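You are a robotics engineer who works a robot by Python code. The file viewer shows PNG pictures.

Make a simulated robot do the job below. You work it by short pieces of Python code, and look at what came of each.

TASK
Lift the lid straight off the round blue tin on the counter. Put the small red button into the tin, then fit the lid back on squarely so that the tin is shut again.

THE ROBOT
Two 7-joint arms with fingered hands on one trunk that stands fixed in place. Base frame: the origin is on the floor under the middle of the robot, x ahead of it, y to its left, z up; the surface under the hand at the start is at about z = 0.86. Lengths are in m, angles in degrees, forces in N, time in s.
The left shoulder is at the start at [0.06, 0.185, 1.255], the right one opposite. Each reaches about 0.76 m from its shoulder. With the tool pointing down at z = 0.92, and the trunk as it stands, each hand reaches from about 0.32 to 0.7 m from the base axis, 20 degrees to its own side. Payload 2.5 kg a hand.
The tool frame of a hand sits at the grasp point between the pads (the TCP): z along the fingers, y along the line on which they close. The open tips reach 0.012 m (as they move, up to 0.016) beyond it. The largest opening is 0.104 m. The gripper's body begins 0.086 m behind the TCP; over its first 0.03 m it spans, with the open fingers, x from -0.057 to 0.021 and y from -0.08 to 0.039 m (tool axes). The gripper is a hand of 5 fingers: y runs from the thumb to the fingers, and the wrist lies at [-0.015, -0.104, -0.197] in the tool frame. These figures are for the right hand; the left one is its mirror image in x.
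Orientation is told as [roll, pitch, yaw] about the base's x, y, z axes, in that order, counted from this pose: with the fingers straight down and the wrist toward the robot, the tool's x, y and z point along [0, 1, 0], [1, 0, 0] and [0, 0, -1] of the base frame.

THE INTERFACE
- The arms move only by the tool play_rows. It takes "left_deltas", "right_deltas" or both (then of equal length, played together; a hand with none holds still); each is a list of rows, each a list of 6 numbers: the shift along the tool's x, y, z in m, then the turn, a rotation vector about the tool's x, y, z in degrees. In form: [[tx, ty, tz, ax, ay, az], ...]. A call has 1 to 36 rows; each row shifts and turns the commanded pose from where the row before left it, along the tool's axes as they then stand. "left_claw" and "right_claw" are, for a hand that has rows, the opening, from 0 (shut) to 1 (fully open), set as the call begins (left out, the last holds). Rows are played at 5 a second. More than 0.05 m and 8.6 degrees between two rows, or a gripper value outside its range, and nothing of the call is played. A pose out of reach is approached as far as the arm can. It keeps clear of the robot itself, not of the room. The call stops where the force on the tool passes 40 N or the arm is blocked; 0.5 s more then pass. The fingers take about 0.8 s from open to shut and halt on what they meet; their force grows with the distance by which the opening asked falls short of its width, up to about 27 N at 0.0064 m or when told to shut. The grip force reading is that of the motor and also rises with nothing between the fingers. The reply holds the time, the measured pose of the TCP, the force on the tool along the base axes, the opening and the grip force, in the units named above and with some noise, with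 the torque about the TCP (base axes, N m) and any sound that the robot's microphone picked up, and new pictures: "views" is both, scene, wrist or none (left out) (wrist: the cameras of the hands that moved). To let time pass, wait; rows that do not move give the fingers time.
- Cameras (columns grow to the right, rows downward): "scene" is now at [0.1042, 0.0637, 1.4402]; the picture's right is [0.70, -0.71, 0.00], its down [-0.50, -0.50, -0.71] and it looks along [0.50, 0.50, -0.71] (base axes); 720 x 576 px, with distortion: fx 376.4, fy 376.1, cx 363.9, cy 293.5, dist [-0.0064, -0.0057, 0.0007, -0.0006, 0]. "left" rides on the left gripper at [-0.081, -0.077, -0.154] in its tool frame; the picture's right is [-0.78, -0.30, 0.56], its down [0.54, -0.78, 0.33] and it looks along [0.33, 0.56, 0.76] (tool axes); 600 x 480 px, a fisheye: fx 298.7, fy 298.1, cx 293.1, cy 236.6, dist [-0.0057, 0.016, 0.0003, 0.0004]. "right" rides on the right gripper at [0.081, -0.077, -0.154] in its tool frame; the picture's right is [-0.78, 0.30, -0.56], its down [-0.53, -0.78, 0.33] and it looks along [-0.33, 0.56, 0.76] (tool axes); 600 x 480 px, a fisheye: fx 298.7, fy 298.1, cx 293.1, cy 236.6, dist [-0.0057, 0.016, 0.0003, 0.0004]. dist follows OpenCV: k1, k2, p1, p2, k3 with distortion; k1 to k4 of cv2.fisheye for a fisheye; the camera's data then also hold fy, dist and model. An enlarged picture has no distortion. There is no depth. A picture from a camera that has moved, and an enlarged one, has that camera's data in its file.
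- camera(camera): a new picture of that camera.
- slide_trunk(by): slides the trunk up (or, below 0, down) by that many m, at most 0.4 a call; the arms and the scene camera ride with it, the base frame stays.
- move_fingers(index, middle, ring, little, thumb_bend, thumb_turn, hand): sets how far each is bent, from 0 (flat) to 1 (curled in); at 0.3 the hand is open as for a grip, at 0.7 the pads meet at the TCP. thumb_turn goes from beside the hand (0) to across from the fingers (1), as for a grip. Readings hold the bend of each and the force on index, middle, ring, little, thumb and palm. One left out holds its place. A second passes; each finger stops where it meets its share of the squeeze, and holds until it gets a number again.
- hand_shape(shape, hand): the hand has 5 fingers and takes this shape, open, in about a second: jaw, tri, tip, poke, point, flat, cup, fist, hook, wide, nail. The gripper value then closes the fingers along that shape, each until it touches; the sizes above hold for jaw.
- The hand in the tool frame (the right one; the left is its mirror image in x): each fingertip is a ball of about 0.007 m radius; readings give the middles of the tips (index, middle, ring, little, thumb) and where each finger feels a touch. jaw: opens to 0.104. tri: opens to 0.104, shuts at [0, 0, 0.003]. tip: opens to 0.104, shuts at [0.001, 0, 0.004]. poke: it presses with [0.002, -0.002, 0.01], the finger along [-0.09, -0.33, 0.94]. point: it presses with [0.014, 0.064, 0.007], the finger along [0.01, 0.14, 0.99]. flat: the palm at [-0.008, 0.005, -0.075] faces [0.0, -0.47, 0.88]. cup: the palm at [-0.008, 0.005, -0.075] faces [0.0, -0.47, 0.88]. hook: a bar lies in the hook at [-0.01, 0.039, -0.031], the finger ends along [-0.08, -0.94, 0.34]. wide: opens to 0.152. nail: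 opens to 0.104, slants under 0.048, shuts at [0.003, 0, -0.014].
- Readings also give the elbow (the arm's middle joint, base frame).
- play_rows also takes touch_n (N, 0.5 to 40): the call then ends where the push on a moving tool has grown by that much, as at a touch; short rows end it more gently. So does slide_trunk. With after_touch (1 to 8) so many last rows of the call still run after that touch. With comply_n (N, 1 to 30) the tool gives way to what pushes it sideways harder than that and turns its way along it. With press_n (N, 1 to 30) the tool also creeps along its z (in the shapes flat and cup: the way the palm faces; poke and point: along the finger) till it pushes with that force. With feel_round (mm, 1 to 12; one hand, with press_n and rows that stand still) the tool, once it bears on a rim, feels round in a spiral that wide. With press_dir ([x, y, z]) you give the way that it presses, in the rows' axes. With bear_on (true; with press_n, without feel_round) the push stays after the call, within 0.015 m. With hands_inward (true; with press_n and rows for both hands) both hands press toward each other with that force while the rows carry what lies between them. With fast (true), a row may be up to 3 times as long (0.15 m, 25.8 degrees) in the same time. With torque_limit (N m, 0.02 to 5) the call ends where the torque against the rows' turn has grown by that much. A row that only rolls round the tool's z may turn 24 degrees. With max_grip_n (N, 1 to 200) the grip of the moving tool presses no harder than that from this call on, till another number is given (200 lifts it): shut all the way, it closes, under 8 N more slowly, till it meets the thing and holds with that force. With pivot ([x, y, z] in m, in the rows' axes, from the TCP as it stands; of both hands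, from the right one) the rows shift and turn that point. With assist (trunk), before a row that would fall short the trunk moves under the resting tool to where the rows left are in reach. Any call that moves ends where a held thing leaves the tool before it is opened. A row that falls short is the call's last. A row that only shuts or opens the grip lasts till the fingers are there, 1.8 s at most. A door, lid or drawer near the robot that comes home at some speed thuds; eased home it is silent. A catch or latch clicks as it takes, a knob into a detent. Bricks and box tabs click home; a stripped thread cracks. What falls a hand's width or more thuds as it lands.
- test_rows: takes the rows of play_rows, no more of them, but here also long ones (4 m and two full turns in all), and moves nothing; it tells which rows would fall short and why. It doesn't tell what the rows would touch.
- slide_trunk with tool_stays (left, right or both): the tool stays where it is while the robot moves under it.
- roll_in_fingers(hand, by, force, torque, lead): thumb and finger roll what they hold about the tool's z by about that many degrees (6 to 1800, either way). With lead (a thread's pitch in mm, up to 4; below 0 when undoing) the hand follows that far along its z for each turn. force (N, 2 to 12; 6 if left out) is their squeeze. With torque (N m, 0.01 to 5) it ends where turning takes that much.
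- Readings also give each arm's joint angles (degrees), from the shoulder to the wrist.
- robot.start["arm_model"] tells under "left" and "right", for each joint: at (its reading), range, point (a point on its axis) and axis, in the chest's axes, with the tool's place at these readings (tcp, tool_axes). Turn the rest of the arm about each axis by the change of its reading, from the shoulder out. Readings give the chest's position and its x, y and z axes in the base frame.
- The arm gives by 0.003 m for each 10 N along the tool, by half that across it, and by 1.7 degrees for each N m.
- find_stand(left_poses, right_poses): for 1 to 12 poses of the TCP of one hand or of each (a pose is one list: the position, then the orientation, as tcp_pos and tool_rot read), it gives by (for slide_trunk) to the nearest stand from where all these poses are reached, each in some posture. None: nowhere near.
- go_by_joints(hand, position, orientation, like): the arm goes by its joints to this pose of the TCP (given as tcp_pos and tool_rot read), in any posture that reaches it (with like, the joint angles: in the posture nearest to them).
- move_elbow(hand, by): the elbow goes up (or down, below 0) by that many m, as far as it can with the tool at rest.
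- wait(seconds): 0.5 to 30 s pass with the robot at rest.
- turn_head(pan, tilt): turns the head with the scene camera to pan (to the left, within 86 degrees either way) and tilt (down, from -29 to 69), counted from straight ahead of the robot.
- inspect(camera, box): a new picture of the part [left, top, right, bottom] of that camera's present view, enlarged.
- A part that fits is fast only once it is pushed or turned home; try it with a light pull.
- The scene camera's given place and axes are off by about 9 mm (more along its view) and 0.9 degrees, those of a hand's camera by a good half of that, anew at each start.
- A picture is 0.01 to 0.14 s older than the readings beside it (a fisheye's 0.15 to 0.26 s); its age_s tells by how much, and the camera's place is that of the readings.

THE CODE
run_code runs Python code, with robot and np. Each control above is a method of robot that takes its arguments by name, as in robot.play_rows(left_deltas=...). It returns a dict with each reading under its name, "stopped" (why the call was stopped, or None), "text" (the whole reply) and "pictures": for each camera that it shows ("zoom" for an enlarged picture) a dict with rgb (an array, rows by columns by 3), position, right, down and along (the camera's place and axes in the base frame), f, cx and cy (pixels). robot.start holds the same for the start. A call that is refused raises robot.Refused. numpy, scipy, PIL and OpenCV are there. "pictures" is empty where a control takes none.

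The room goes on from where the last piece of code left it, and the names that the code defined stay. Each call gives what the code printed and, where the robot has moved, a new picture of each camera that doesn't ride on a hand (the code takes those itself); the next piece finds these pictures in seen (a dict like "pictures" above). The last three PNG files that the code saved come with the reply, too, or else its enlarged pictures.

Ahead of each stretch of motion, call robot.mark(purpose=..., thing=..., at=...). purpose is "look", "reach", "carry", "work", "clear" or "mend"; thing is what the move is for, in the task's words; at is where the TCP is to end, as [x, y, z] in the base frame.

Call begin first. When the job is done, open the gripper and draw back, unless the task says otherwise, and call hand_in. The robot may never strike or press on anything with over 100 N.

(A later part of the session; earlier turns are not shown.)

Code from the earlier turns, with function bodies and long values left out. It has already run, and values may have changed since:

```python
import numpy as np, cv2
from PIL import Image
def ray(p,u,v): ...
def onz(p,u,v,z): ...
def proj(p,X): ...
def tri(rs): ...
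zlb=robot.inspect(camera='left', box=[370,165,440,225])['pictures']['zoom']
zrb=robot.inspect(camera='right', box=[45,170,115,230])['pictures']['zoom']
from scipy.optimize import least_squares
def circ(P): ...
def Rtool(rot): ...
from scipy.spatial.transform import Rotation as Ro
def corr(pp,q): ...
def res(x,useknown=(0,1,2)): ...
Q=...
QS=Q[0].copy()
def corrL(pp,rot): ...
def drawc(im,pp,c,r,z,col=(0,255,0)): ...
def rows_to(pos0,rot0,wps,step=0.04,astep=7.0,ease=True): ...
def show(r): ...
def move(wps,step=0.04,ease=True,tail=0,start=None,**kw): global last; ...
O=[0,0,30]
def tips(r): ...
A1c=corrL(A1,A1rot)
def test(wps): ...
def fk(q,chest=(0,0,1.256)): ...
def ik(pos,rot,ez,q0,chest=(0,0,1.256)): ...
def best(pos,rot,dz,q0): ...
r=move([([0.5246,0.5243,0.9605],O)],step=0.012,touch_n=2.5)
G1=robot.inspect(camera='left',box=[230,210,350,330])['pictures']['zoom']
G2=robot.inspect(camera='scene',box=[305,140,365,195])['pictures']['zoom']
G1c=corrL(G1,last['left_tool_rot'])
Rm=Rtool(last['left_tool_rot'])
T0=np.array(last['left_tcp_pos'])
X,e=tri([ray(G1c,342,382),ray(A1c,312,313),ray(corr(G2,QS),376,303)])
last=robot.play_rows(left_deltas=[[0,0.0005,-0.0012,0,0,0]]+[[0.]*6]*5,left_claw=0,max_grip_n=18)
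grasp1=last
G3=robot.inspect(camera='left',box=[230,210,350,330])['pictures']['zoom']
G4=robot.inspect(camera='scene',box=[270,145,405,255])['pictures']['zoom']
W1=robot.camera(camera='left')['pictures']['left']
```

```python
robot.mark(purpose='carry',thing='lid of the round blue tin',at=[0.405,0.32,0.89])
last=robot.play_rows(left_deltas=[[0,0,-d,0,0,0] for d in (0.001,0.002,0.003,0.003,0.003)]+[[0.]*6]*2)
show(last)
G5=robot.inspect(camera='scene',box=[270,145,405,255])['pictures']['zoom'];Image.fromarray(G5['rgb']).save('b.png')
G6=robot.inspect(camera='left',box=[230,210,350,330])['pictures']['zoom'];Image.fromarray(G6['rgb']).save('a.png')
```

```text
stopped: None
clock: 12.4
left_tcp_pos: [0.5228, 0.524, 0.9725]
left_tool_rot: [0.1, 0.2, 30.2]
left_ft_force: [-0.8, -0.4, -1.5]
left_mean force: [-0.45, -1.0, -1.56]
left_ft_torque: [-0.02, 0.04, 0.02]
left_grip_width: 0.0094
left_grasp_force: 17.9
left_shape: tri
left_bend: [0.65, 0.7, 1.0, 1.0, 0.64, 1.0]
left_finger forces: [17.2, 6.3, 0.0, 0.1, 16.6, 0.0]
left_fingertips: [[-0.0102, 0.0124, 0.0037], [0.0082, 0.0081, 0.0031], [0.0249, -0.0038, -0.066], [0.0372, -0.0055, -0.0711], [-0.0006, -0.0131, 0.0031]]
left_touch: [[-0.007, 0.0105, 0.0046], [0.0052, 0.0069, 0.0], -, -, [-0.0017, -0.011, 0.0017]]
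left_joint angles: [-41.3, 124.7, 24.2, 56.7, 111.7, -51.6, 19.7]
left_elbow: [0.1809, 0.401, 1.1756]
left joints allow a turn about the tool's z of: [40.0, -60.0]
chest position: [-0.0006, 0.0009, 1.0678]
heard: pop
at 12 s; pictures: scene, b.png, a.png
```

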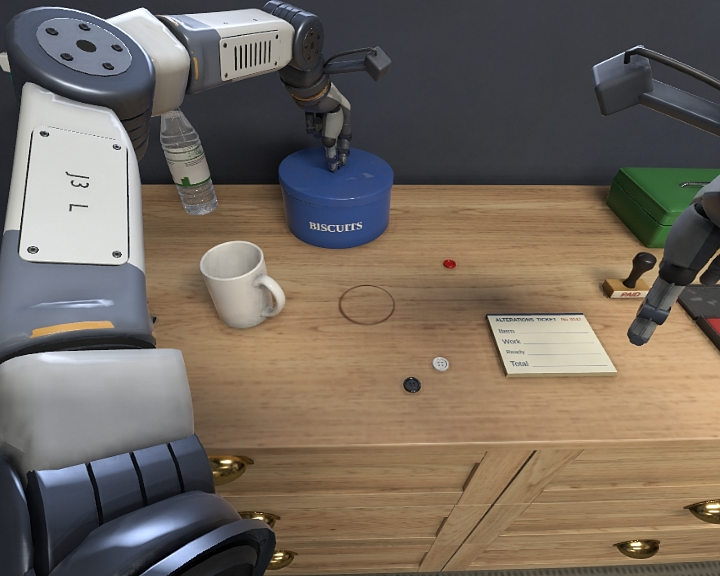

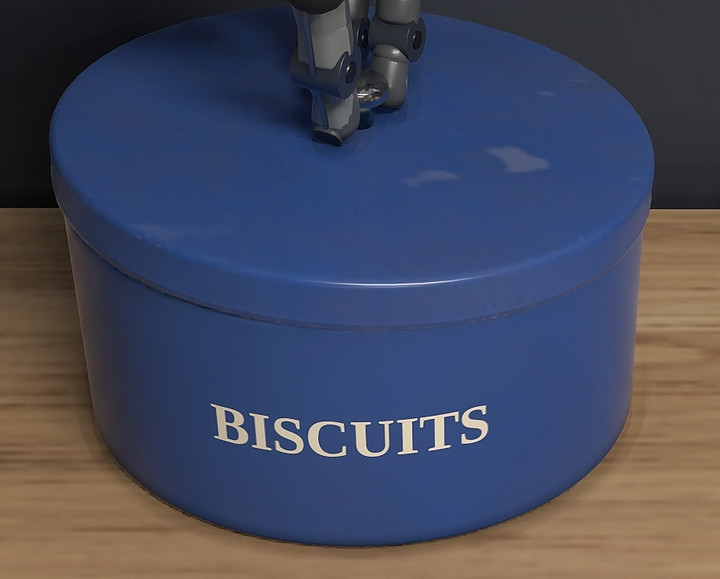

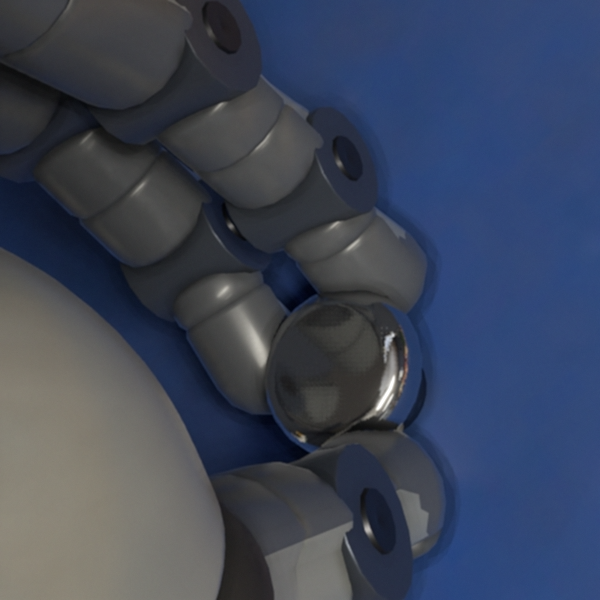

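```python
last=robot.play_rows(left_deltas=[[0,0,-d,0,0,0] for d in (0.003,0.005,0.008,0.01,0.008,0.004)]+[[0.]*6]*2)
show(last);up1=last
G7=robot.inspect(camera='scene',box=[255,105,420,255])['pictures']['zoom'];Image.fromarray(G7['rgb']).save('b.png')
W2=robot.camera(camera='left')['pictures']['left'];Image.fromarray(W2['rgb']).save('a.png')
```

```text
stopped: None
clock: 14.1
left_tcp_pos: [0.5246, 0.5249, 1.0127]
left_tool_rot: [0.1, 0.2, 30.2]
left_ft_force: [-0.6, -0.5, -1.1]
left_mean force: [-0.35, 0.07, -1.01]
left_ft_torque: [-0.03, -0.03, -0.04]
left_grip_width: 0.0087
left_grasp_force: 18.5
left_shape: tri
left_bend: [0.65, 0.7, 1.0, 1.0, 0.65, 1.0]
left_finger forces: [18.5, 4.7, 0.0, 0.0, 17.5, 0.0]
left_fingertips: [[-0.0089, 0.0121, 0.0048], [0.0106, 0.0072, 0.0025], [0.0249, -0.0038, -0.066], [0.0372, -0.0055, -0.0711], [-0.0006, -0.0131, 0.0031]]
left_touch: [[-0.0071, 0.0118, 0.0038], [0.0068, 0.0062, 0.0004], -, -, [-0.0011, -0.0116, 0.0015]]
left_joint angles: [-40.3, 127.3, 26.7, 51.0, 114.0, -57.4, 15.8]
left_elbow: [0.1834, 0.3959, 1.1847]
left joints allow a turn about the tool's z of: [30.0, -60.0]
chest position: [-0.0006, 0.001, 1.0678]
at 14 s; pictures: scene, b.png, a.png
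```

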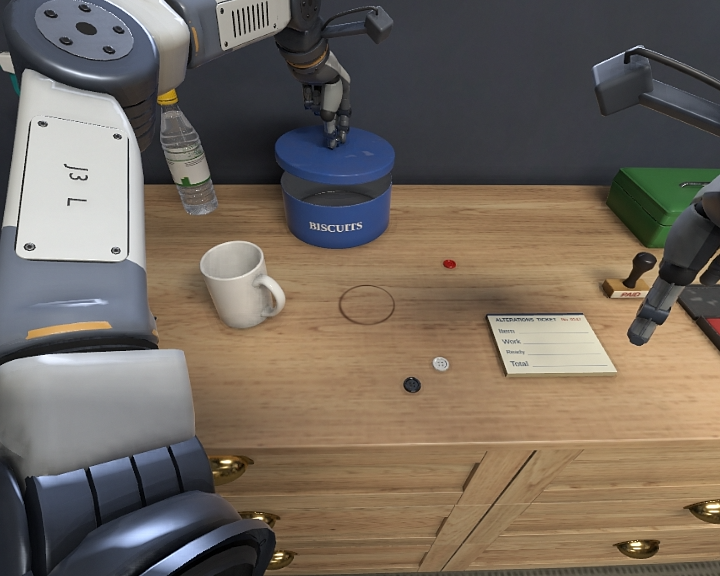

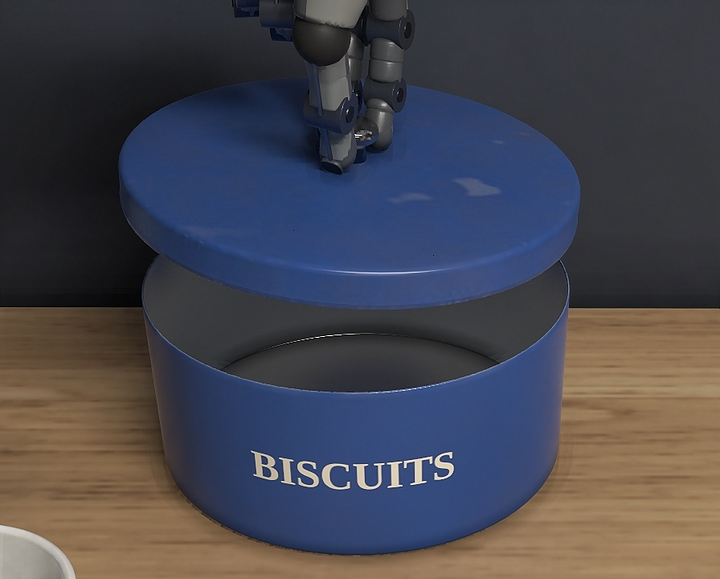

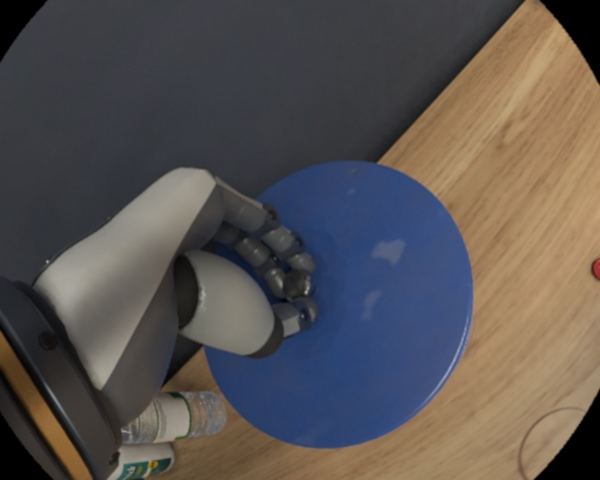

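```python
def lid_edge_pts(pic,ctr_px,angs,r0=90,r1=185):
    im=cv2.GaussianBlur(pic['rgb'].astype(np.float32),(0,0),0.7)
    f=(im[...,2]-im[...,0])/(im.sum(2)+1)
    out=[]
    for a in np.radians(angs):
        rr=np.arange(r0,r1,0.25);xs=(ctr_px[0]+rr*np.cos(a)).astype(np.float32);ys=(ctr_px[1]+rr*np.sin(a)).astype(np.float32)
        v=cv2.remap(im[...,2]-im[...,0],xs[None],ys[None],cv2.INTER_LINEAR)[0]
        idx=np.where(v>25)[0]
        if len(idx)==0 or idx[-1]>len(rr)-20: continue
        k=idx[-1]; a_in=np.median(v[max(k-24,0):max(k-10,1)]);a_out=np.median(v[k+10:k+20]);th=(a_in+a_out)/2
        j=np.where(v[:k+16]>th)[0]
        if len(j): out.append((xs[j[-1]],ys[j[-1]]))
    return np.array(out)
def fit_lid(views,c0,rad=0.0995,fixr=True):
    # views: list of (pic, pts, dz) : pts lie on the circle dz below the lid's top
    rays=[(np.array([ray(pp,u,v)[1] for u,v in pts]),np.array(pp['position']),dz) for pp,pts,dz in views]
    def f(q):
        n=Ro.from_rotvec([q[3],q[4],0]).apply([0,0,1]);out=[]
        for D,o_,dz in rays:
            c=q[:3]-n*dz;t=((c-o_)@n)/(D@n);P=o_+D*t[:,None];out+=list((np.linalg.norm(P-c,axis=1)-(rad if fixr else q[5]))*1000)
        return np.array(out+[(q[5]-rad)*10])
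    s=least_squares(f,np.r_[c0,0,0,rad],loss='soft_l1',f_scale=0.4,x_scale=0.01)
    return s.x[:3].round(4),np.degrees(s.x[3:5]).round(2),round(s.x[5],4),round(float(np.median(np.abs(s.fun))),2)
angs=np.arange(-125,160,4)
for Wp,st in ((W1,grasp1),(W2,up1)):
    e=lid_edge_pts(Wp,(342,303),angs);Wc=corrL(Wp,st['left_tool_rot'])
    print(len(e),fit_lid([(Wc,e,0.002)],np.array(st['left_tcp_pos'])-[0,0,0.013]),st['left_tcp_pos'])
G7c=corr(G7,QS)
top7=[(119,170),(135,130),(180,101),(240,82),(290,78),(440,90),(500,110),(550,140),(578,180)]
bot7=[(135,232),(175,263),(240,290),(320,305),(390,309),(460,302),(520,285),(560,258)]
print(fit_lid([(G7c,top7,0.002),(G7c,bot7,0.016)],[0.525,0.525,1.0]))
print(fit_lid([(G7c,top7,0.002),(G7c,bot7,0.016),(Wc,e,0.002)],[0.525,0.525,1.0]))
rim7=[(142,298),(150,325),(185,355),(240,378),(300,388),(360,392),(420,389),(480,372),(530,347),(562,316),(569,290)]
for z in (0.944,0.947,0.95): print(z,circ([onz(G7c,*q,z) for q in rim7]))
wp=[([0.47,0.43,1.008],O),([0.415,0.338,0.985],O),([0.405,0.32,0.95],O),([0.405,0.32,0.905],O)]
print(robot.test_rows(left_deltas=rows_to(last['left_tcp_pos'],last['left_tool_rot'],wp,step=0.028))['text'])
```

```text
72 (array([0.5238, 0.522 , 0.9493]), array([ 1.21, -0.31]), np.float64(0.0995), 0.14) [0.5248, 0.525, 0.9633]
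72 (array([0.5253, 0.5227, 1.0018]), array([3.84, 2.65]), np.float64(0.0995), 0.13) [0.5246, 0.5249, 1.0127]
(array([0.5251, 0.5249, 0.9995]), array([3.17, 2.56]), np.float64(0.0995), 0.46)
(array([0.5249, 0.5228, 1.0011]), array([3.34, 2.24]), np.float64(0.0995), 0.37)
0.944 (array([0.525 , 0.5258, 0.0982]), np.float64(0.0016))
0.947 (array([0.5211, 0.5214, 0.0973]), np.float64(0.0015))
0.95 (array([0.5171, 0.517 , 0.0963]), np.float64(0.0015))
every row is in reach
left fingertips at the last pose, as now bent (base frame): [[0.42, 0.318, 0.9], [0.406, 0.332, 0.902], [0.389, 0.34, 0.971], [0.381, 0.349, 0.976], [0.393, 0.313, 0.902]]
at 14 s; pictures: scene
```

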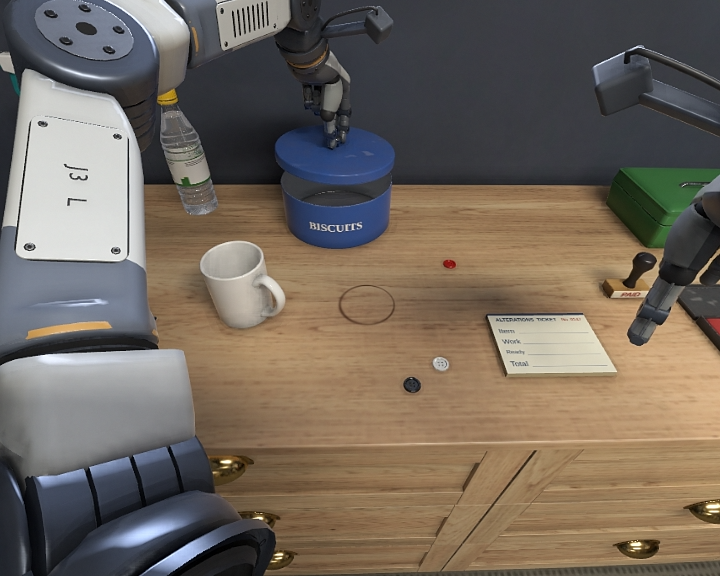

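```python
def tilted(rot,rv): 
    return (Ro.from_rotvec(np.radians([rv[0],rv[1],0]))*Ro.from_euler('xyz',rot,degrees=True)).as_euler('xyz',degrees=True)
OL=tilted(last['left_tool_rot'],(-2.8,-2.6));OH=tilted(last['left_tool_rot'],(-1.4,-1.3));print(OL)
wp=[([0.47,0.43,1.01],OH),([0.416,0.338,0.998],OL),([0.406,0.32,0.965],OL),([0.406,0.32,0.906],OL)]
t=robot.test_rows(left_deltas=rows_to(last['left_tcp_pos'],last['left_tool_rot'],wp,step=0.028))['text'];print(t)
if t.startswith('every'):
    r=move(wp,step=0.028);show(r)
    if not r['stopped']:
        r=move([([0.406,0.32,0.884],OL)],step=0.004,ease=False,touch_n=2.0);show(r)
down1=last
G8=robot.inspect(camera='scene',box=[270,215,470,375])['pictures']['zoom'];Image.fromarray(G8['rgb']).save('b.png')
W3=robot.camera(camera='left')['pictures']['left'];Image.fromarray(W3['rgb']).save('a.png')
```

```text
[-3.62791976 -0.63849022 30.21427045]
every row is in reach
left fingertips at the last pose, as now bent (base frame): [[0.421, 0.318, 0.901], [0.407, 0.332, 0.902], [0.387, 0.343, 0.97], [0.379, 0.352, 0.974], [0.394, 0.312, 0.902]]
stopped: None
clock: 17.1
left_tcp_pos: [0.4053, 0.3201, 0.9049]
left_tool_rot: [-3.5, -0.4, 30.1]
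left_ft_force: [0.2, 1.2, -1.0]
left_ft_torque: [-0.01, 0.05, 0.01]
left_grip_width: 0.0094
left_grasp_force: 18.2
left_shape: tri
left_bend: [0.64, 0.71, 1.0, 1.0, 0.65, 1.0]
left_finger forces: [20.4, 3.4, 0.1, 0.0, 18.3, 0.0]
left_fingertips: [[-0.0082, 0.0132, 0.0044], [0.0105, 0.0063, 0.0022], [0.0249, -0.0038, -0.066], [0.0372, -0.0055, -0.0711], [0.0001, -0.0132, 0.0017]]
left_touch: [[-0.0058, 0.0127, 0.0046], [0.0073, 0.0069, -0.0001], -, -, [-0.0008, -0.0104, 0.0023]]
left_joint angles: [-8.2, 109.8, 6.9, 129.2, 66.3, -64.4, 84.7]
left_elbow: [0.0915, 0.4393, 1.1568]
left joints allow a turn about the tool's z of: [220.0, -120.0]
chest position: [-0.0006, 0.001, 1.0674]
stopped: stopped in row 6 (left hand): the force on the tool changed by as much as was asked; the commanded pose now lies on the row's line, as far along as the tool got
clock: 18.9
left_tcp_pos: [0.4071, 0.3195, 0.8894]
left_tool_rot: [-4.1, -0.7, 30.2]
left_ft_force: [-1.0, 0.4, -0.9]
left_ft_torque: [0.05, -0.02, 0.0]
left_grip_width: 0.0084
left_grasp_force: 18.2
left_shape: tri
left_bend: [0.65, 0.7, 1.0, 1.0, 0.65, 1.0]
left_finger forces: [19.6, 7.7, 0.0, 0.0, 20.1, 0.0]
left_fingertips: [[-0.0089, 0.0126, 0.0041], [0.0085, 0.0066, 0.0037], [0.0249, -0.0038, -0.066], [0.0372, -0.0055, -0.0711], [0.0001, -0.0132, 0.0017]]
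left_touch: [[-0.0066, 0.0106, 0.0046], [0.0083, 0.0068, 0.005], -, -, [-0.0019, -0.0112, 0.0028]]
left_joint angles: [-10.7, 108.7, 6.4, 129.4, 62.7, -63.1, 86.7]
left_elbow: [0.0971, 0.4399, 1.1474]
left joints allow a turn about the tool's z of: [220.0, -120.0]
chest position: [-0.0006, 0.0009, 1.0674]
stopped in row 6 (left hand): the force on the tool changed by as much as was asked; the commanded pose now lies on the row's line, as far along as the tool got
at 19 s; pictures: scene, b.png, a.png
```

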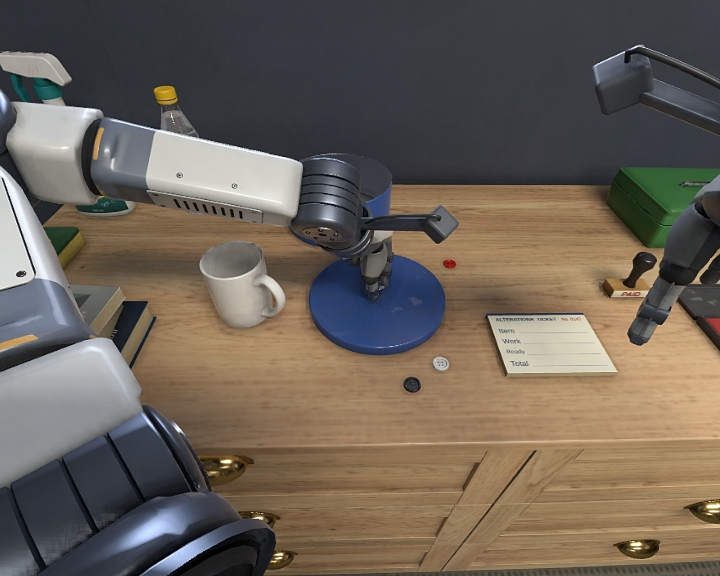

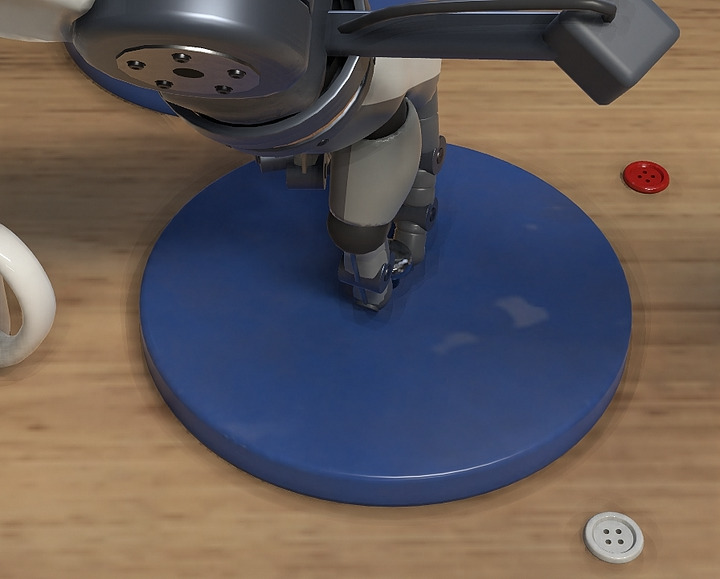

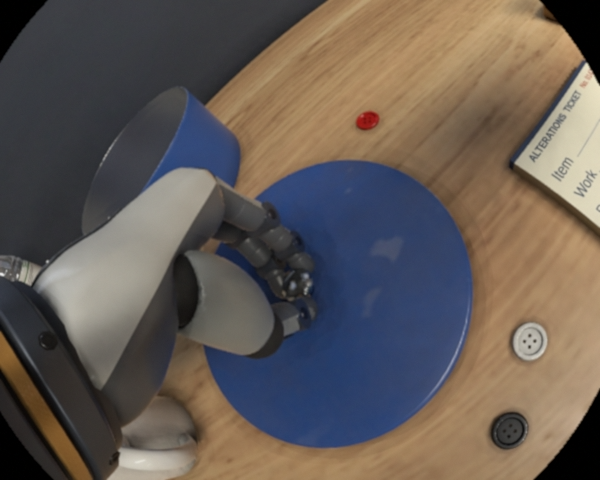

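```python
B3=robot.inspect(camera='left',box=[337,90,397,150])['pictures']['zoom'];B3c=corrL(B3,last['left_tool_rot'])
def red_ctr(pic):
    im=pic['rgb'].astype(int);m=((im[...,0]>1.9*im[...,1])&(im[...,0]>1.7*im[...,2])&(im[...,0]>50)).astype(np.uint8)
    m=cv2.morphologyEx(m,cv2.MORPH_CLOSE,np.ones((5,5),np.uint8))
    cs,_=cv2.findContours(m,cv2.RETR_EXTERNAL,cv2.CHAIN_APPROX_NONE);cn=cv2.convexHull(max(cs,key=cv2.contourArea));M=cv2.moments(cn)
    return M['m10']/M['m00'],M['m01']/M['m00'],cv2.minAreaRect(cn)[1]
u,v,sz=red_ctr(B3);u2,v2,sz2=red_ctr(G8);print(u,v,sz,u2,v2,sz2)
print(tri([ray(B3c,u,v),ray(corr(G8,QS),u2,v2),ray(corr(zlb,Q[1]),267,314),ray(corr(zrb,Q[2]),345,316)]),onz(B3c,u,v,0.863))
print('dia',max(sz)/B3['f']*((onz(B3c,u,v,0.863)-B3c['position'])@B3c['along']))
robot.mark(purpose='clear',thing='lid of the round blue tin',at=[0.407,0.32,0.92])
last=robot.play_rows(left_deltas=[[0.]*6],left_claw=0.4);show(last)
robot.mark(purpose='reach',thing='small red button',at=[0.558,0.292,0.866])
OB=[0,0,10]
wp=[([0.408,0.3195,0.92],OL),([0.44,0.313,0.938],[-2.5,-0.5,26]),([0.535,0.296,0.93],[0,0,13]),([0.558,0.292,0.91],OB)]
t=robot.test_rows(left_deltas=rows_to(last['left_tcp_pos'],last['left_tool_rot'],wp,step=0.03))['text'];print(t)
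if t.startswith('every') and last['left_grip_width']>0.035:
    r=move(wp,step=0.03);show(r)
    last=robot.hand_shape(shape='nail',hand='left');show(last)
W4=robot.camera(camera='left')['pictures']['left'];Image.fromarray(W4['rgb']).save('a.png')
```

```text
289.2310253848715 325.76070724147644 (151.6944580078125, 216.68865966796875) 645.6878853046595 176.9625806451613 (32.0, 45.0)
(array([0.55850386, 0.2912689 , 0.86225493]), [np.float64(0.0016124422621857763), np.float64(0.00045777539671602716), np.float64(0.000597156302590877), np.float64(0.0008132822004194995)]) [0.55823317 0.28946337 0.863     ]
dia 0.02303887170848293
stopped: None
clock: 20.6
left_tcp_pos: [0.4075, 0.3198, 0.8893]
left_tool_rot: [-3.9, -1.2, 30.1]
left_ft_force: [0.5, 0.4, 1.6]
left_mean force: [-0.22, 0.26, -0.33]
left_ft_torque: [-0.05, 0.02, 0.0]
left_grip_width: 0.0398
left_grasp_force: 0.0
left_shape: tri
left_bend: [0.55, 0.55, 0.95, 0.96, 0.56, 1.0]
left_finger forces: [0.1, 0.0, 0.1, 0.0, 1.4, 0.0]
left_fingertips: [[-0.01, 0.0266, 0.0041], [0.0083, 0.0272, 0.0036], [0.0247, -0.007, -0.0565], [0.0361, -0.0083, -0.0622], [0.0, -0.0248, 0.0027]]
left_touch: [-, -, -, -, [0.0014, -0.0288, 0.0125]]
left_joint angles: [-10.9, 108.7, 6.4, 129.7, 61.9, -63.2, 87.1]
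left_elbow: [0.0965, 0.4383, 1.1497]
left joints allow a turn about the tool's z of: [220.0, -120.0]
chest position: [-0.0007, 0.0009, 1.0674]
every row is in reach
left fingertips at the last pose, as now bent (base frame): [[0.586, 0.288, 0.907], [0.582, 0.306, 0.908], [0.546, 0.316, 0.967], [0.543, 0.326, 0.973], [0.533, 0.288, 0.908]]
stopped: None
clock: 22.7
left_tcp_pos: [0.5562, 0.2924, 0.9104]
left_tool_rot: [-0.4, 0.3, 10.1]
left_ft_force: [0.1, 0.7, 0.0]
left_ft_torque: [0.0, -0.02, 0.02]
left_grip_width: 0.0408
left_grasp_force: 0.1
left_shape: tri
left_bend: [0.54, 0.54, 0.95, 0.96, 0.55, 1.0]
left_finger forces: [0.0, 0.1, 0.1, 0.0, 0.1, 0.0]
left_fingertips: [[-0.0085, 0.0274, 0.0045], [0.0095, 0.0274, 0.0038], [0.0251, -0.0065, -0.0549], [0.0359, -0.0077, -0.0611], [0.0001, -0.0292, 0.0041]]
left_joint angles: [-47.2, 135.1, 32.5, 88.1, 92.9, -41.1, 49.6]
left_elbow: [0.2176, 0.3688, 1.1908]
left joints allow a turn about the tool's z of: [70.0, -60.0]
chest position: [-0.0007, 0.0009, 1.0674]
stopped: None
clock: 23.6
left_tcp_pos: [0.5559, 0.2928, 0.9104]
left_tool_rot: [-0.4, 0.2, 10.2]
left_ft_force: [0.5, 0.6, -0.2]
left_ft_torque: [0.01, 0.04, -0.01]
left_grip_width: 0.0957
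left_grasp_force: 0.2
left_shape: nail
left_bend: [0.31, 0.91, 0.95, 0.96, 0.34, 0.98]
left_finger forces: [0.0, 0.0, 0.1, 0.0, 0.1, 0.1]
left_fingertips: [[-0.001, 0.0564, 0.0032], [0.0086, -0.004, -0.044], [0.0251, -0.0065, -0.0549], [0.0359, -0.0077, -0.0611], [-0.0001, -0.0579, 0.0023]]
left_joint angles: [-47.1, 135.0, 32.3, 88.3, 92.7, -41.1, 49.9]
left_elbow: [0.2176, 0.3688, 1.1908]
chest position: [-0.0007, 0.0009, 1.0674]
at 24 s; pictures: scene, a.png
```

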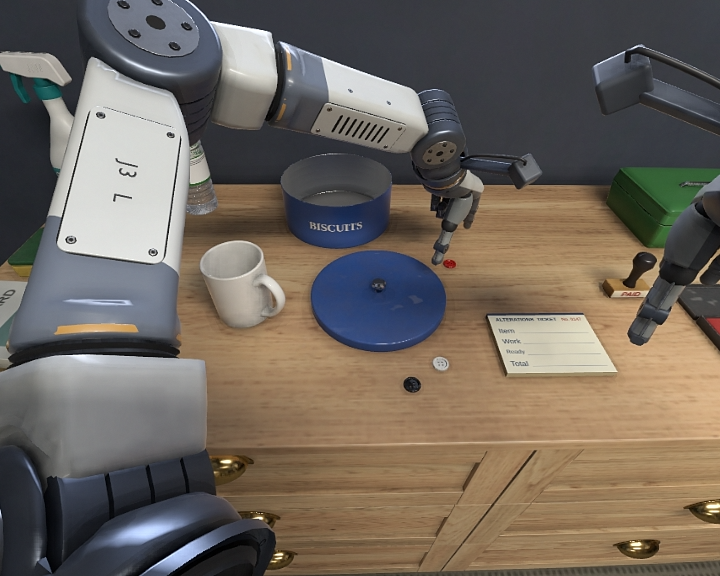

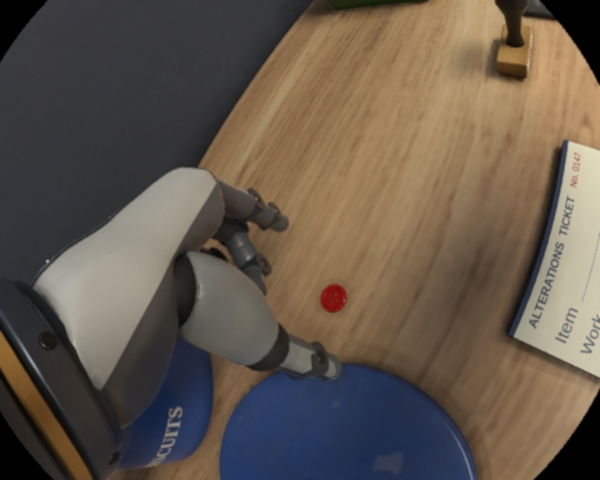

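```python
B4=robot.inspect(camera='left',box=[304,268,364,328])['pictures']['zoom'];B4c=corrL(B4,last['left_tool_rot'])
u4,v4,sz=red_ctr(B4);X=onz(B4c,u4,v4,0.863);print(X,'dia',np.array(sz)/B4['f']*((X-B4c['position'])@B4c['along']))
print(tri([ray(B4c,u4,v4),ray(B3c,u,v),ray(corr(G8,QS),u2,v2)]))
r=move([([0.5585,0.2915,0.884],OB)],step=0.008,left_claw=0.32,tail=1);show(r)
B5=robot.inspect(camera='left',box=[250,225,380,355])['pictures']['zoom'];B5c=corrL(B5,last['left_tool_rot'])
u5,v5,sz=red_ctr(B5);X=onz(B5c,u5,v5,0.863);print(X,tips(last)[[0,4]],proj(B5c,tips(last)[[0,4]]))
Image.fromarray(B5['rgb']).save('a.png')
B6=robot.inspect(camera='scene',box=[415,220,485,280])['pictures']['zoom'];Image.fromarray(B6['rgb']).save('b.png');print(proj(corr(B6,QS),tips(last)[[0,4]]))
```

```text
[0.55756328 0.29067652 0.863     ] dia [0.02018574 0.0214287 ]
(array([0.55717979, 0.29011473, 0.86363021]), [np.float64(0.000308210285570278), np.float64(0.0009671967831308521), np.float64(0.0008606683569740591)])
stopped: None
clock: 27.3
left_tcp_pos: [0.5596, 0.2914, 0.8849]
left_tool_rot: [0.3, 0.2, 10.1]
left_ft_force: [-0.6, -0.1, 0.4]
left_ft_torque: [0.0, 0.01, -0.01]
left_grip_width: 0.032
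left_grasp_force: 0.0
left_shape: nail
left_bend: [0.71, 0.94, 0.96, 0.97, 0.48, 1.0]
left_finger forces: [0.1, 0.0, 0.0, 0.0, 0.0, 0.1]
left_fingertips: [[-0.0021, 0.0198, -0.0145], [0.0085, -0.003, -0.0479], [0.0243, -0.0074, -0.0572], [0.0359, -0.0078, -0.0622], [-0.0011, -0.0245, -0.0169]]
left_joint angles: [-50.3, 136.4, 31.0, 88.4, 88.7, -37.8, 54.3]
left_elbow: [0.2261, 0.3629, 1.1847]
left joints allow a turn about the tool's z of: [60.0, -50.0]
chest position: [-0.0007, 0.0009, 1.0674]
[0.5584295  0.28850213 0.863     ] [[0.57952441 0.29273894 0.8993196 ]
 [0.53574629 0.28594383 0.90187943]] [[112.35473137 133.72698925]
 [190.28109363 429.27580862]]
[[459.01873536 191.70674116]
 [345.35930799 310.51416261]]
at 27 s; pictures: scene, a.png, b.png
```

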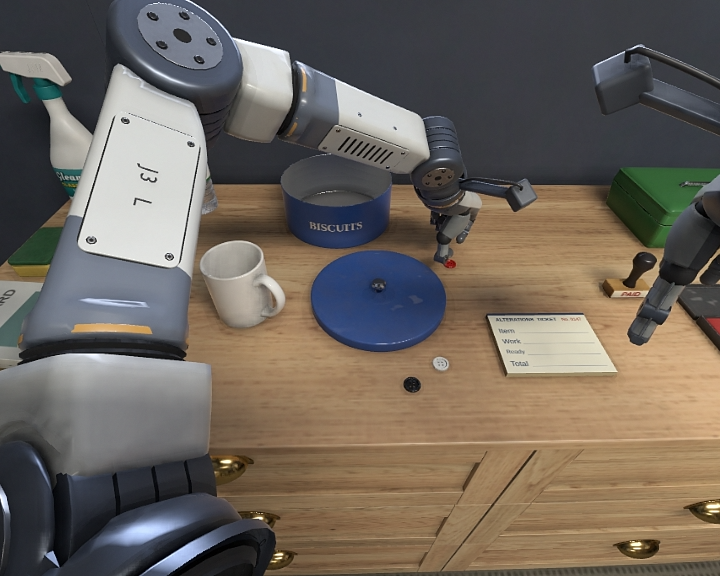

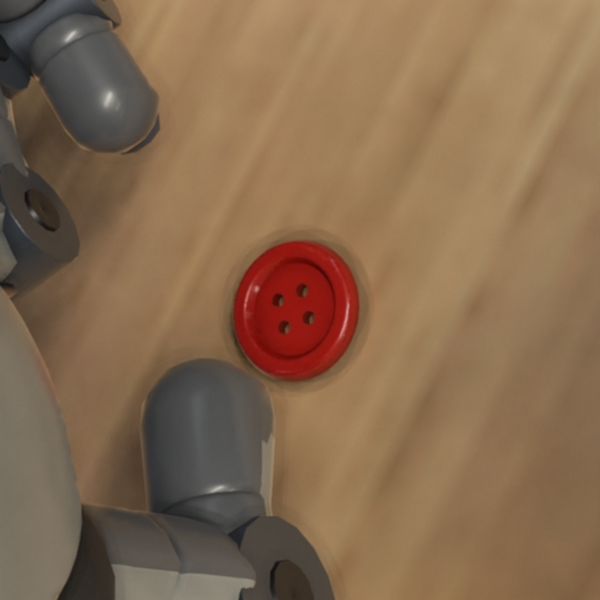

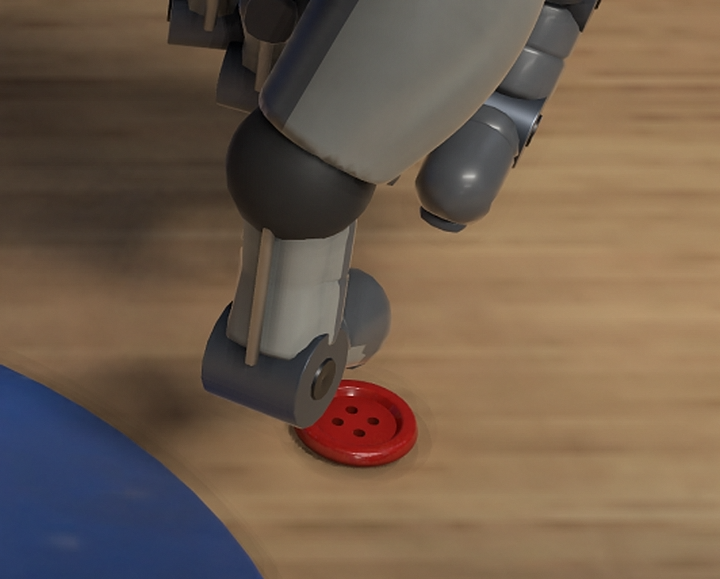

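```python
B6c=corr(B6,QS)
Ti,e1=tri([ray(B5c,108,103),ray(B6c,455,184)]);Tt,e2=tri([ray(B5c,207,420),ray(B6c,347,314)]);Bt,e3=tri([ray(B5c,296.5,310),ray(B6c,357,421)])
print(Ti,e1,Tt,e2,Bt,e3)
Rm=Rtool(last['left_tool_rot']);mid=(Ti+Tt)/2
print('mid',mid,'btn-mid tool',Rm.T@(Bt-mid), 'readings mid',tips(last)[[0,4]].mean(0))
print(fk(last['left_joint angles'],last['chest position'])[0])
for z in (0.862,0.864,0.866): print(onz(B5c,296.5,310,z))
```

```text
[0.5886257  0.29777184 0.89306642] [np.float64(0.0006405176004739919), np.float64(0.0006405176004739222)] [0.53674875 0.2853826  0.90016478] [np.float64(0.0007948528380634725), np.float64(0.000794852838063447)] [0.55899791 0.29051587 0.86147858] [np.float64(0.0011819910642313811), np.float64(0.001181991064231593)]
mid [0.56268723 0.29157722 0.8966156 ] btn-mid tool [-0.00058196 -0.00369559  0.03514757] readings mid [0.55763535 0.28934138 0.90059951]
[0.55929751 0.29156039 0.88667485]
[0.55873492 0.28892401 0.862     ]
[0.55805701 0.28789808 0.864     ]
[0.5573791  0.28687216 0.866     ]
at 27 s; pictures: none, as the robot has not moved
```

```python
Kn,e=tri([ray(B5c,290,582),ray(B6c,323,378)]);print('knuckle disc',Kn,e,Rm.T@(Kn-last['left_tcp_pos']))
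B7=robot.inspect(camera='scene',box=[300,225,470,360])['pictures']['zoom'];B7c=corr(B7,QS);Image.fromarray(B7['rgb']).save('b.png')
W5=robot.camera(camera='left')['pictures']['left'];Image.fromarray(W5['rgb']).save('a.png')
B8=robot.inspect(camera='left',box=[220,280,380,420])['pictures']['zoom'];B8c=corrL(B8,last['left_tool_rot']);Image.fromarray(B8['rgb']).save('c.png')
```

```text
knuckle disc [0.51613564 0.2761524  0.90383606] [np.float64(0.0009628116458262995), np.float64(0.0009628116458263899)] [-0.00729069 -0.04553054 -0.01881567]
at 27 s; pictures: b.png, a.png, c.png
```

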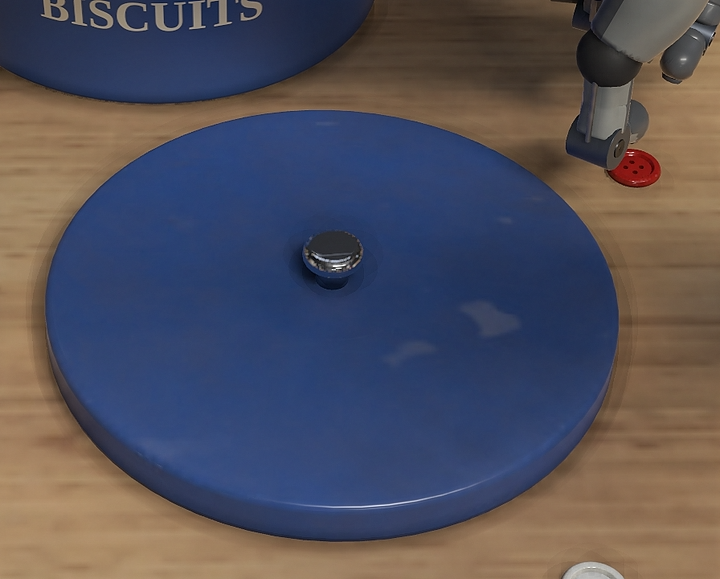

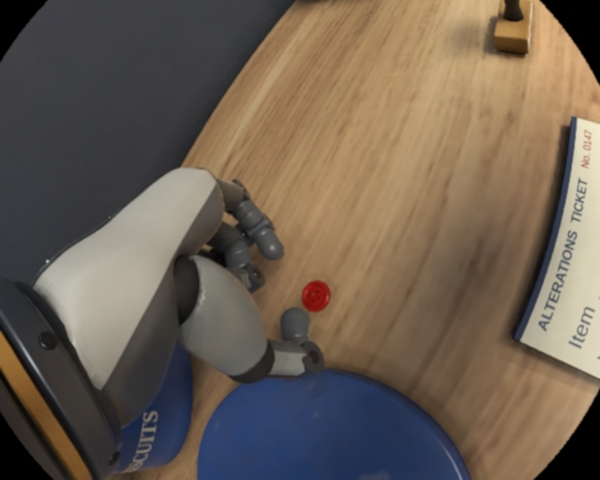

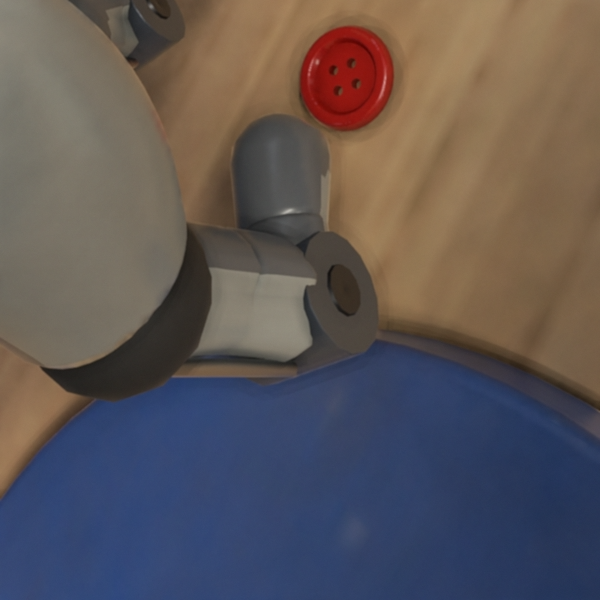

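```python
KnobC=onz(B7c,333,249,0.8885);print('knob',KnobC)
wp=[([0.5583,0.2916,0.871],O),([0.5583,0.2916,0.860],O)]
rows=rows_to(last['left_tcp_pos'],last['left_tool_rot'],wp,step=0.006)
t=robot.test_rows(left_deltas=rows+[[0,0,0.01,0,0,0]])['text'];print(t)
if t.startswith('every'):
    last=robot.play_rows(left_deltas=rows);show(last)
    B9=robot.inspect(camera='left',box=[230,225,380,395])['pictures']['zoom'];B9c=corrL(B9,last['left_tool_rot']);Image.fromarray(B9['rgb']).save('a.png')
    B10=robot.inspect(camera='scene',box=[415,230,485,290])['pictures']['zoom'];Image.fromarray(B10['rgb']).save('b.png')
```

```text
knob [0.41830066 0.32480778 0.8885    ]
every row is in reach
left fingertips at the last pose, as now bent (base frame): [[0.577, 0.3, 0.865], [0.551, 0.297, 0.898], [0.54, 0.309, 0.906], [0.534, 0.318, 0.912], [0.539, 0.279, 0.865]]
stopped: None
clock: 28.8
left_tcp_pos: [0.5586, 0.2916, 0.8587]
left_tool_rot: [-0.3, 0.0, 30.1]
left_ft_force: [0.2, -0.1, -0.1]
left_ft_torque: [0.0, -0.01, 0.03]
left_grip_width: 0.0332
left_grasp_force: 0.0
left_shape: nail
left_bend: [0.69, 0.93, 0.95, 0.96, 0.5, 1.0]
left_finger forces: [0.0, 0.0, 0.0, 0.1, 0.0, 0.0]
left_fingertips: [[-0.0021, 0.0234, -0.0137], [0.009, -0.0045, -0.0475], [0.0249, -0.0073, -0.0555], [0.0356, -0.0079, -0.0622], [-0.0017, -0.0243, -0.0148]]
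left_joint angles: [-54.4, 142.0, 30.9, 89.2, 78.6, -46.5, 85.0]
left_elbow: [0.249, 0.3427, 1.1772]
left joints allow a turn about the tool's z of: [80.0, -30.0]
chest position: [0.0002, -0.0008, 1.0652]
at 29 s; pictures: scene, a.png, b.png
```

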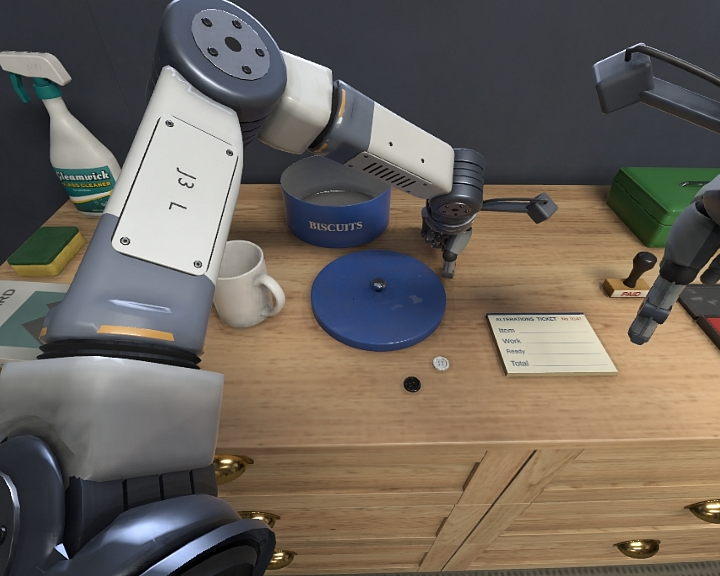

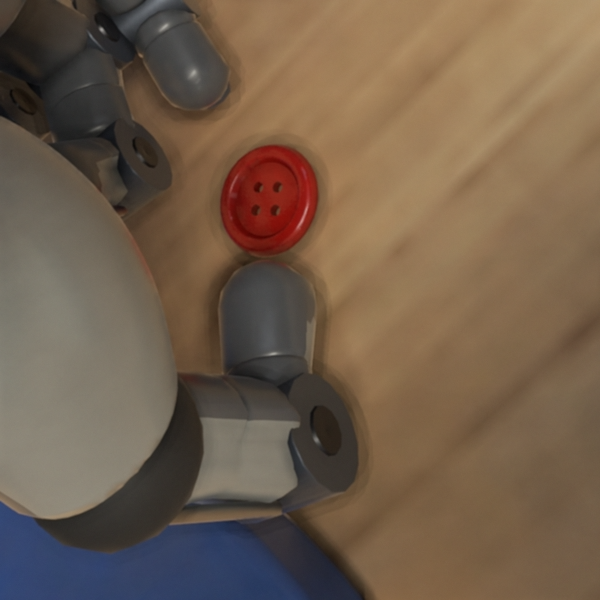

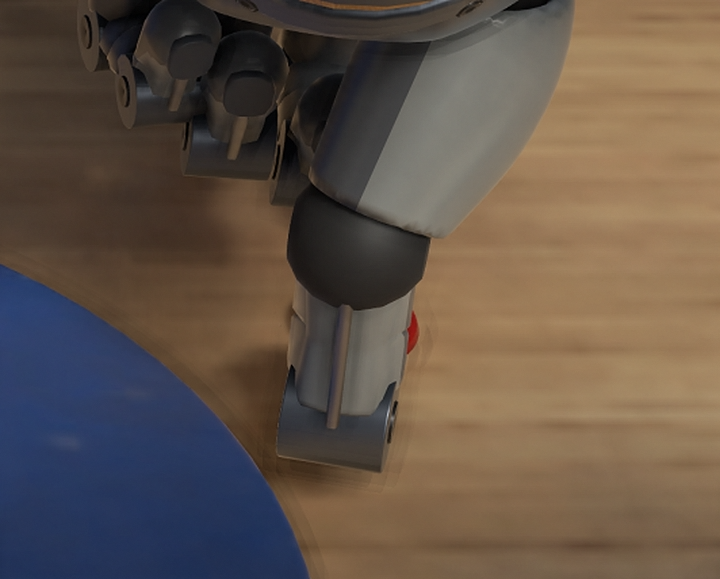

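```python
Rm=Rtool(last['left_tool_rot']);T0=np.array(last['left_tcp_pos'])
Ti=onz(B9c,192,74,0.8727);Tt=onz(B9c,267,309,0.8737)
for z in (0.862,0.864): print([(Rm.T@(X-T0)).round(4) for X in (Ti,Tt,onz(B9c,269.5,199,z))])
print(np.linalg.norm(Tt-B9c['position'])*96/B9['f'])
```

```text
[array([-0.0017,  0.0251, -0.014 ]), array([-0.0018, -0.0245, -0.015 ]), array([-0.0032, -0.0016, -0.0033])]
[array([-0.0017,  0.0251, -0.014 ]), array([-0.0018, -0.0245, -0.015 ]), array([-0.0042, -0.0026, -0.0053])]
0.01670202816153583
at 29 s; pictures: none, as the robot has not moved
```

```python
last=robot.play_rows(left_deltas=[[-0.0012,-0.002,0,0,0,0]]+[[0.]*6]*4,press_n=3);show(last)
if last.get('left_mean force',[0,0,0])[2]>1.5:
    last=robot.play_rows(left_deltas=[[0.]*6]*6,left_claw=0,max_grip_n=5,press_n=3);show(last)
B11=robot.inspect(camera='left',box=[230,225,350,345])['pictures']['zoom'];Image.fromarray(B11['rgb']).save('a.png')
```

```text
stopped: None
clock: 30.2
left_tcp_pos: [0.5575, 0.2886, 0.8525]
left_tool_rot: [-0.3, -0.1, 30.1]
left_ft_force: [-0.1, 1.0, 0.1]
left_mean force: [-0.13, -0.04, 0.03]
left_ft_torque: [0.0, -0.02, 0.02]
left_grip_width: 0.0332
left_grasp_force: 0.1
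left_shape: nail
left_bend: [0.69, 0.93, 0.95, 0.96, 0.5, 1.0]
left_finger forces: [0.0, 0.0, 0.0, 0.0, 0.0, 0.0]
left_fingertips: [[-0.0021, 0.0234, -0.0137], [0.009, -0.0045, -0.0475], [0.0249, -0.0073, -0.0555], [0.0356, -0.0079, -0.0622], [-0.0017, -0.0243, -0.0148]]
left_joint angles: [-55.1, 142.3, 30.8, 89.5, 77.5, -46.2, 86.5]
left_elbow: [0.2509, 0.3409, 1.1796]
left joints allow a turn about the tool's z of: [30.0, -30.0]
chest position: [0.0002, -0.0008, 1.0652]
at 30 s; pictures: scene, a.png
```

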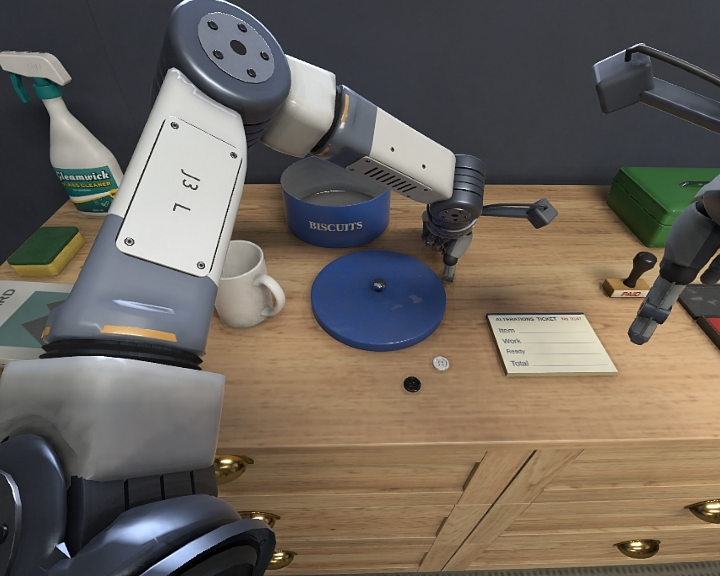

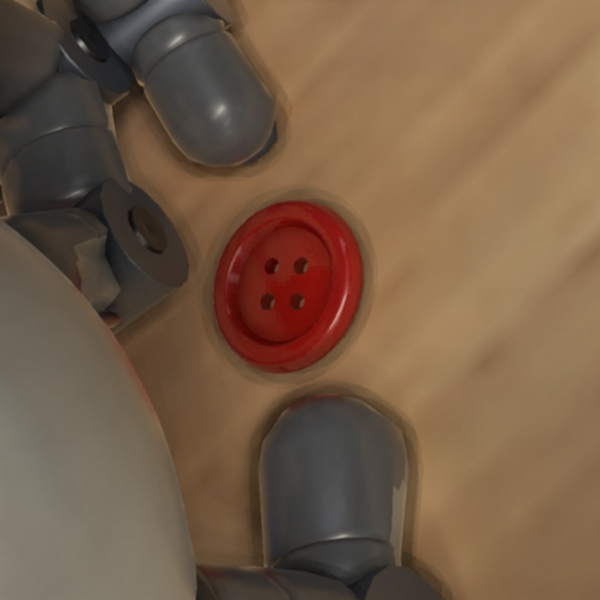

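```python
last=robot.play_rows(left_deltas=[[0.]*6]*5,press_n=3);show(last)
if last.get('left_mean force',[0,0,0])[2]>1.2 or sum(last['left_finger forces'])>1.5:
    last=robot.play_rows(left_deltas=[[0.]*6]*7,left_claw=0,max_grip_n=5,press_n=3);show(last)
B11=robot.inspect(camera='left',box=[230,225,350,345])['pictures']['zoom'];Image.fromarray(B11['rgb']).save('a.png')
```

```text
stopped: None
clock: 31.3
left_tcp_pos: [0.558, 0.2888, 0.8521]
left_tool_rot: [-0.5, -0.4, 29.9]
left_ft_force: [-1.2, 0.2, 4.5]
left_mean force: [-0.32, 0.6, 2.83]
left_ft_torque: [-0.02, -0.05, 0.02]
left_grip_width: 0.0327
left_grasp_force: 0.0
left_shape: nail
left_bend: [0.7, 0.93, 0.95, 0.96, 0.5, 1.0]
left_finger forces: [2.9, 0.1, 0.1, 0.0, 0.7, 0.0]
left_fingertips: [[-0.0017, 0.0225, -0.0136], [0.009, -0.0045, -0.0475], [0.0249, -0.0073, -0.0555], [0.0356, -0.0079, -0.0622], [-0.0017, -0.0248, -0.0155]]
left_touch: [[-0.0063, 0.018, -0.0072], -, -, -, [-0.0009, -0.0252, -0.0063]]
left_joint angles: [-55.3, 142.4, 30.8, 89.4, 77.2, -46.0, 86.8]
left_elbow: [0.2507, 0.3433, 1.1729]
left joints allow a turn about the tool's z of: [30.0, -30.0]
chest position: [-0.0001, -0.0009, 1.0653]
stopped: None
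clock: 33.2
left_tcp_pos: [0.5576, 0.288, 0.8538]
left_tool_rot: [-0.5, -0.1, 29.9]
left_ft_force: [-0.7, -0.8, 4.0]
left_mean force: [0.5, 0.4, 3.35]
left_ft_torque: [-0.01, 0.03, -0.02]
left_grip_width: 0.016
left_grasp_force: 5.4
left_shape: nail
left_bend: [0.74, 0.96, 0.98, 0.98, 0.5, 1.0]
left_finger forces: [8.0, 0.1, 0.0, 0.1, 7.5, 0.0]
left_fingertips: [[-0.0028, 0.0128, -0.0137], [0.0086, -0.0045, -0.0507], [0.0249, -0.0071, -0.0587], [0.0365, -0.0079, -0.0655], [-0.0023, -0.02, -0.0145]]
left_touch: [[0.0, 0.0088, -0.0082], -, -, -, [-0.0006, -0.0152, -0.0082]]
left_joint angles: [-55.3, 142.4, 30.8, 89.5, 77.3, -46.0, 86.8]
left_elbow: [0.2507, 0.3433, 1.1729]
left joints allow a turn about the tool's z of: [30.0, -30.0]
chest position: [-0.0001, -0.001, 1.0653]
at 33 s; pictures: scene, a.png
```

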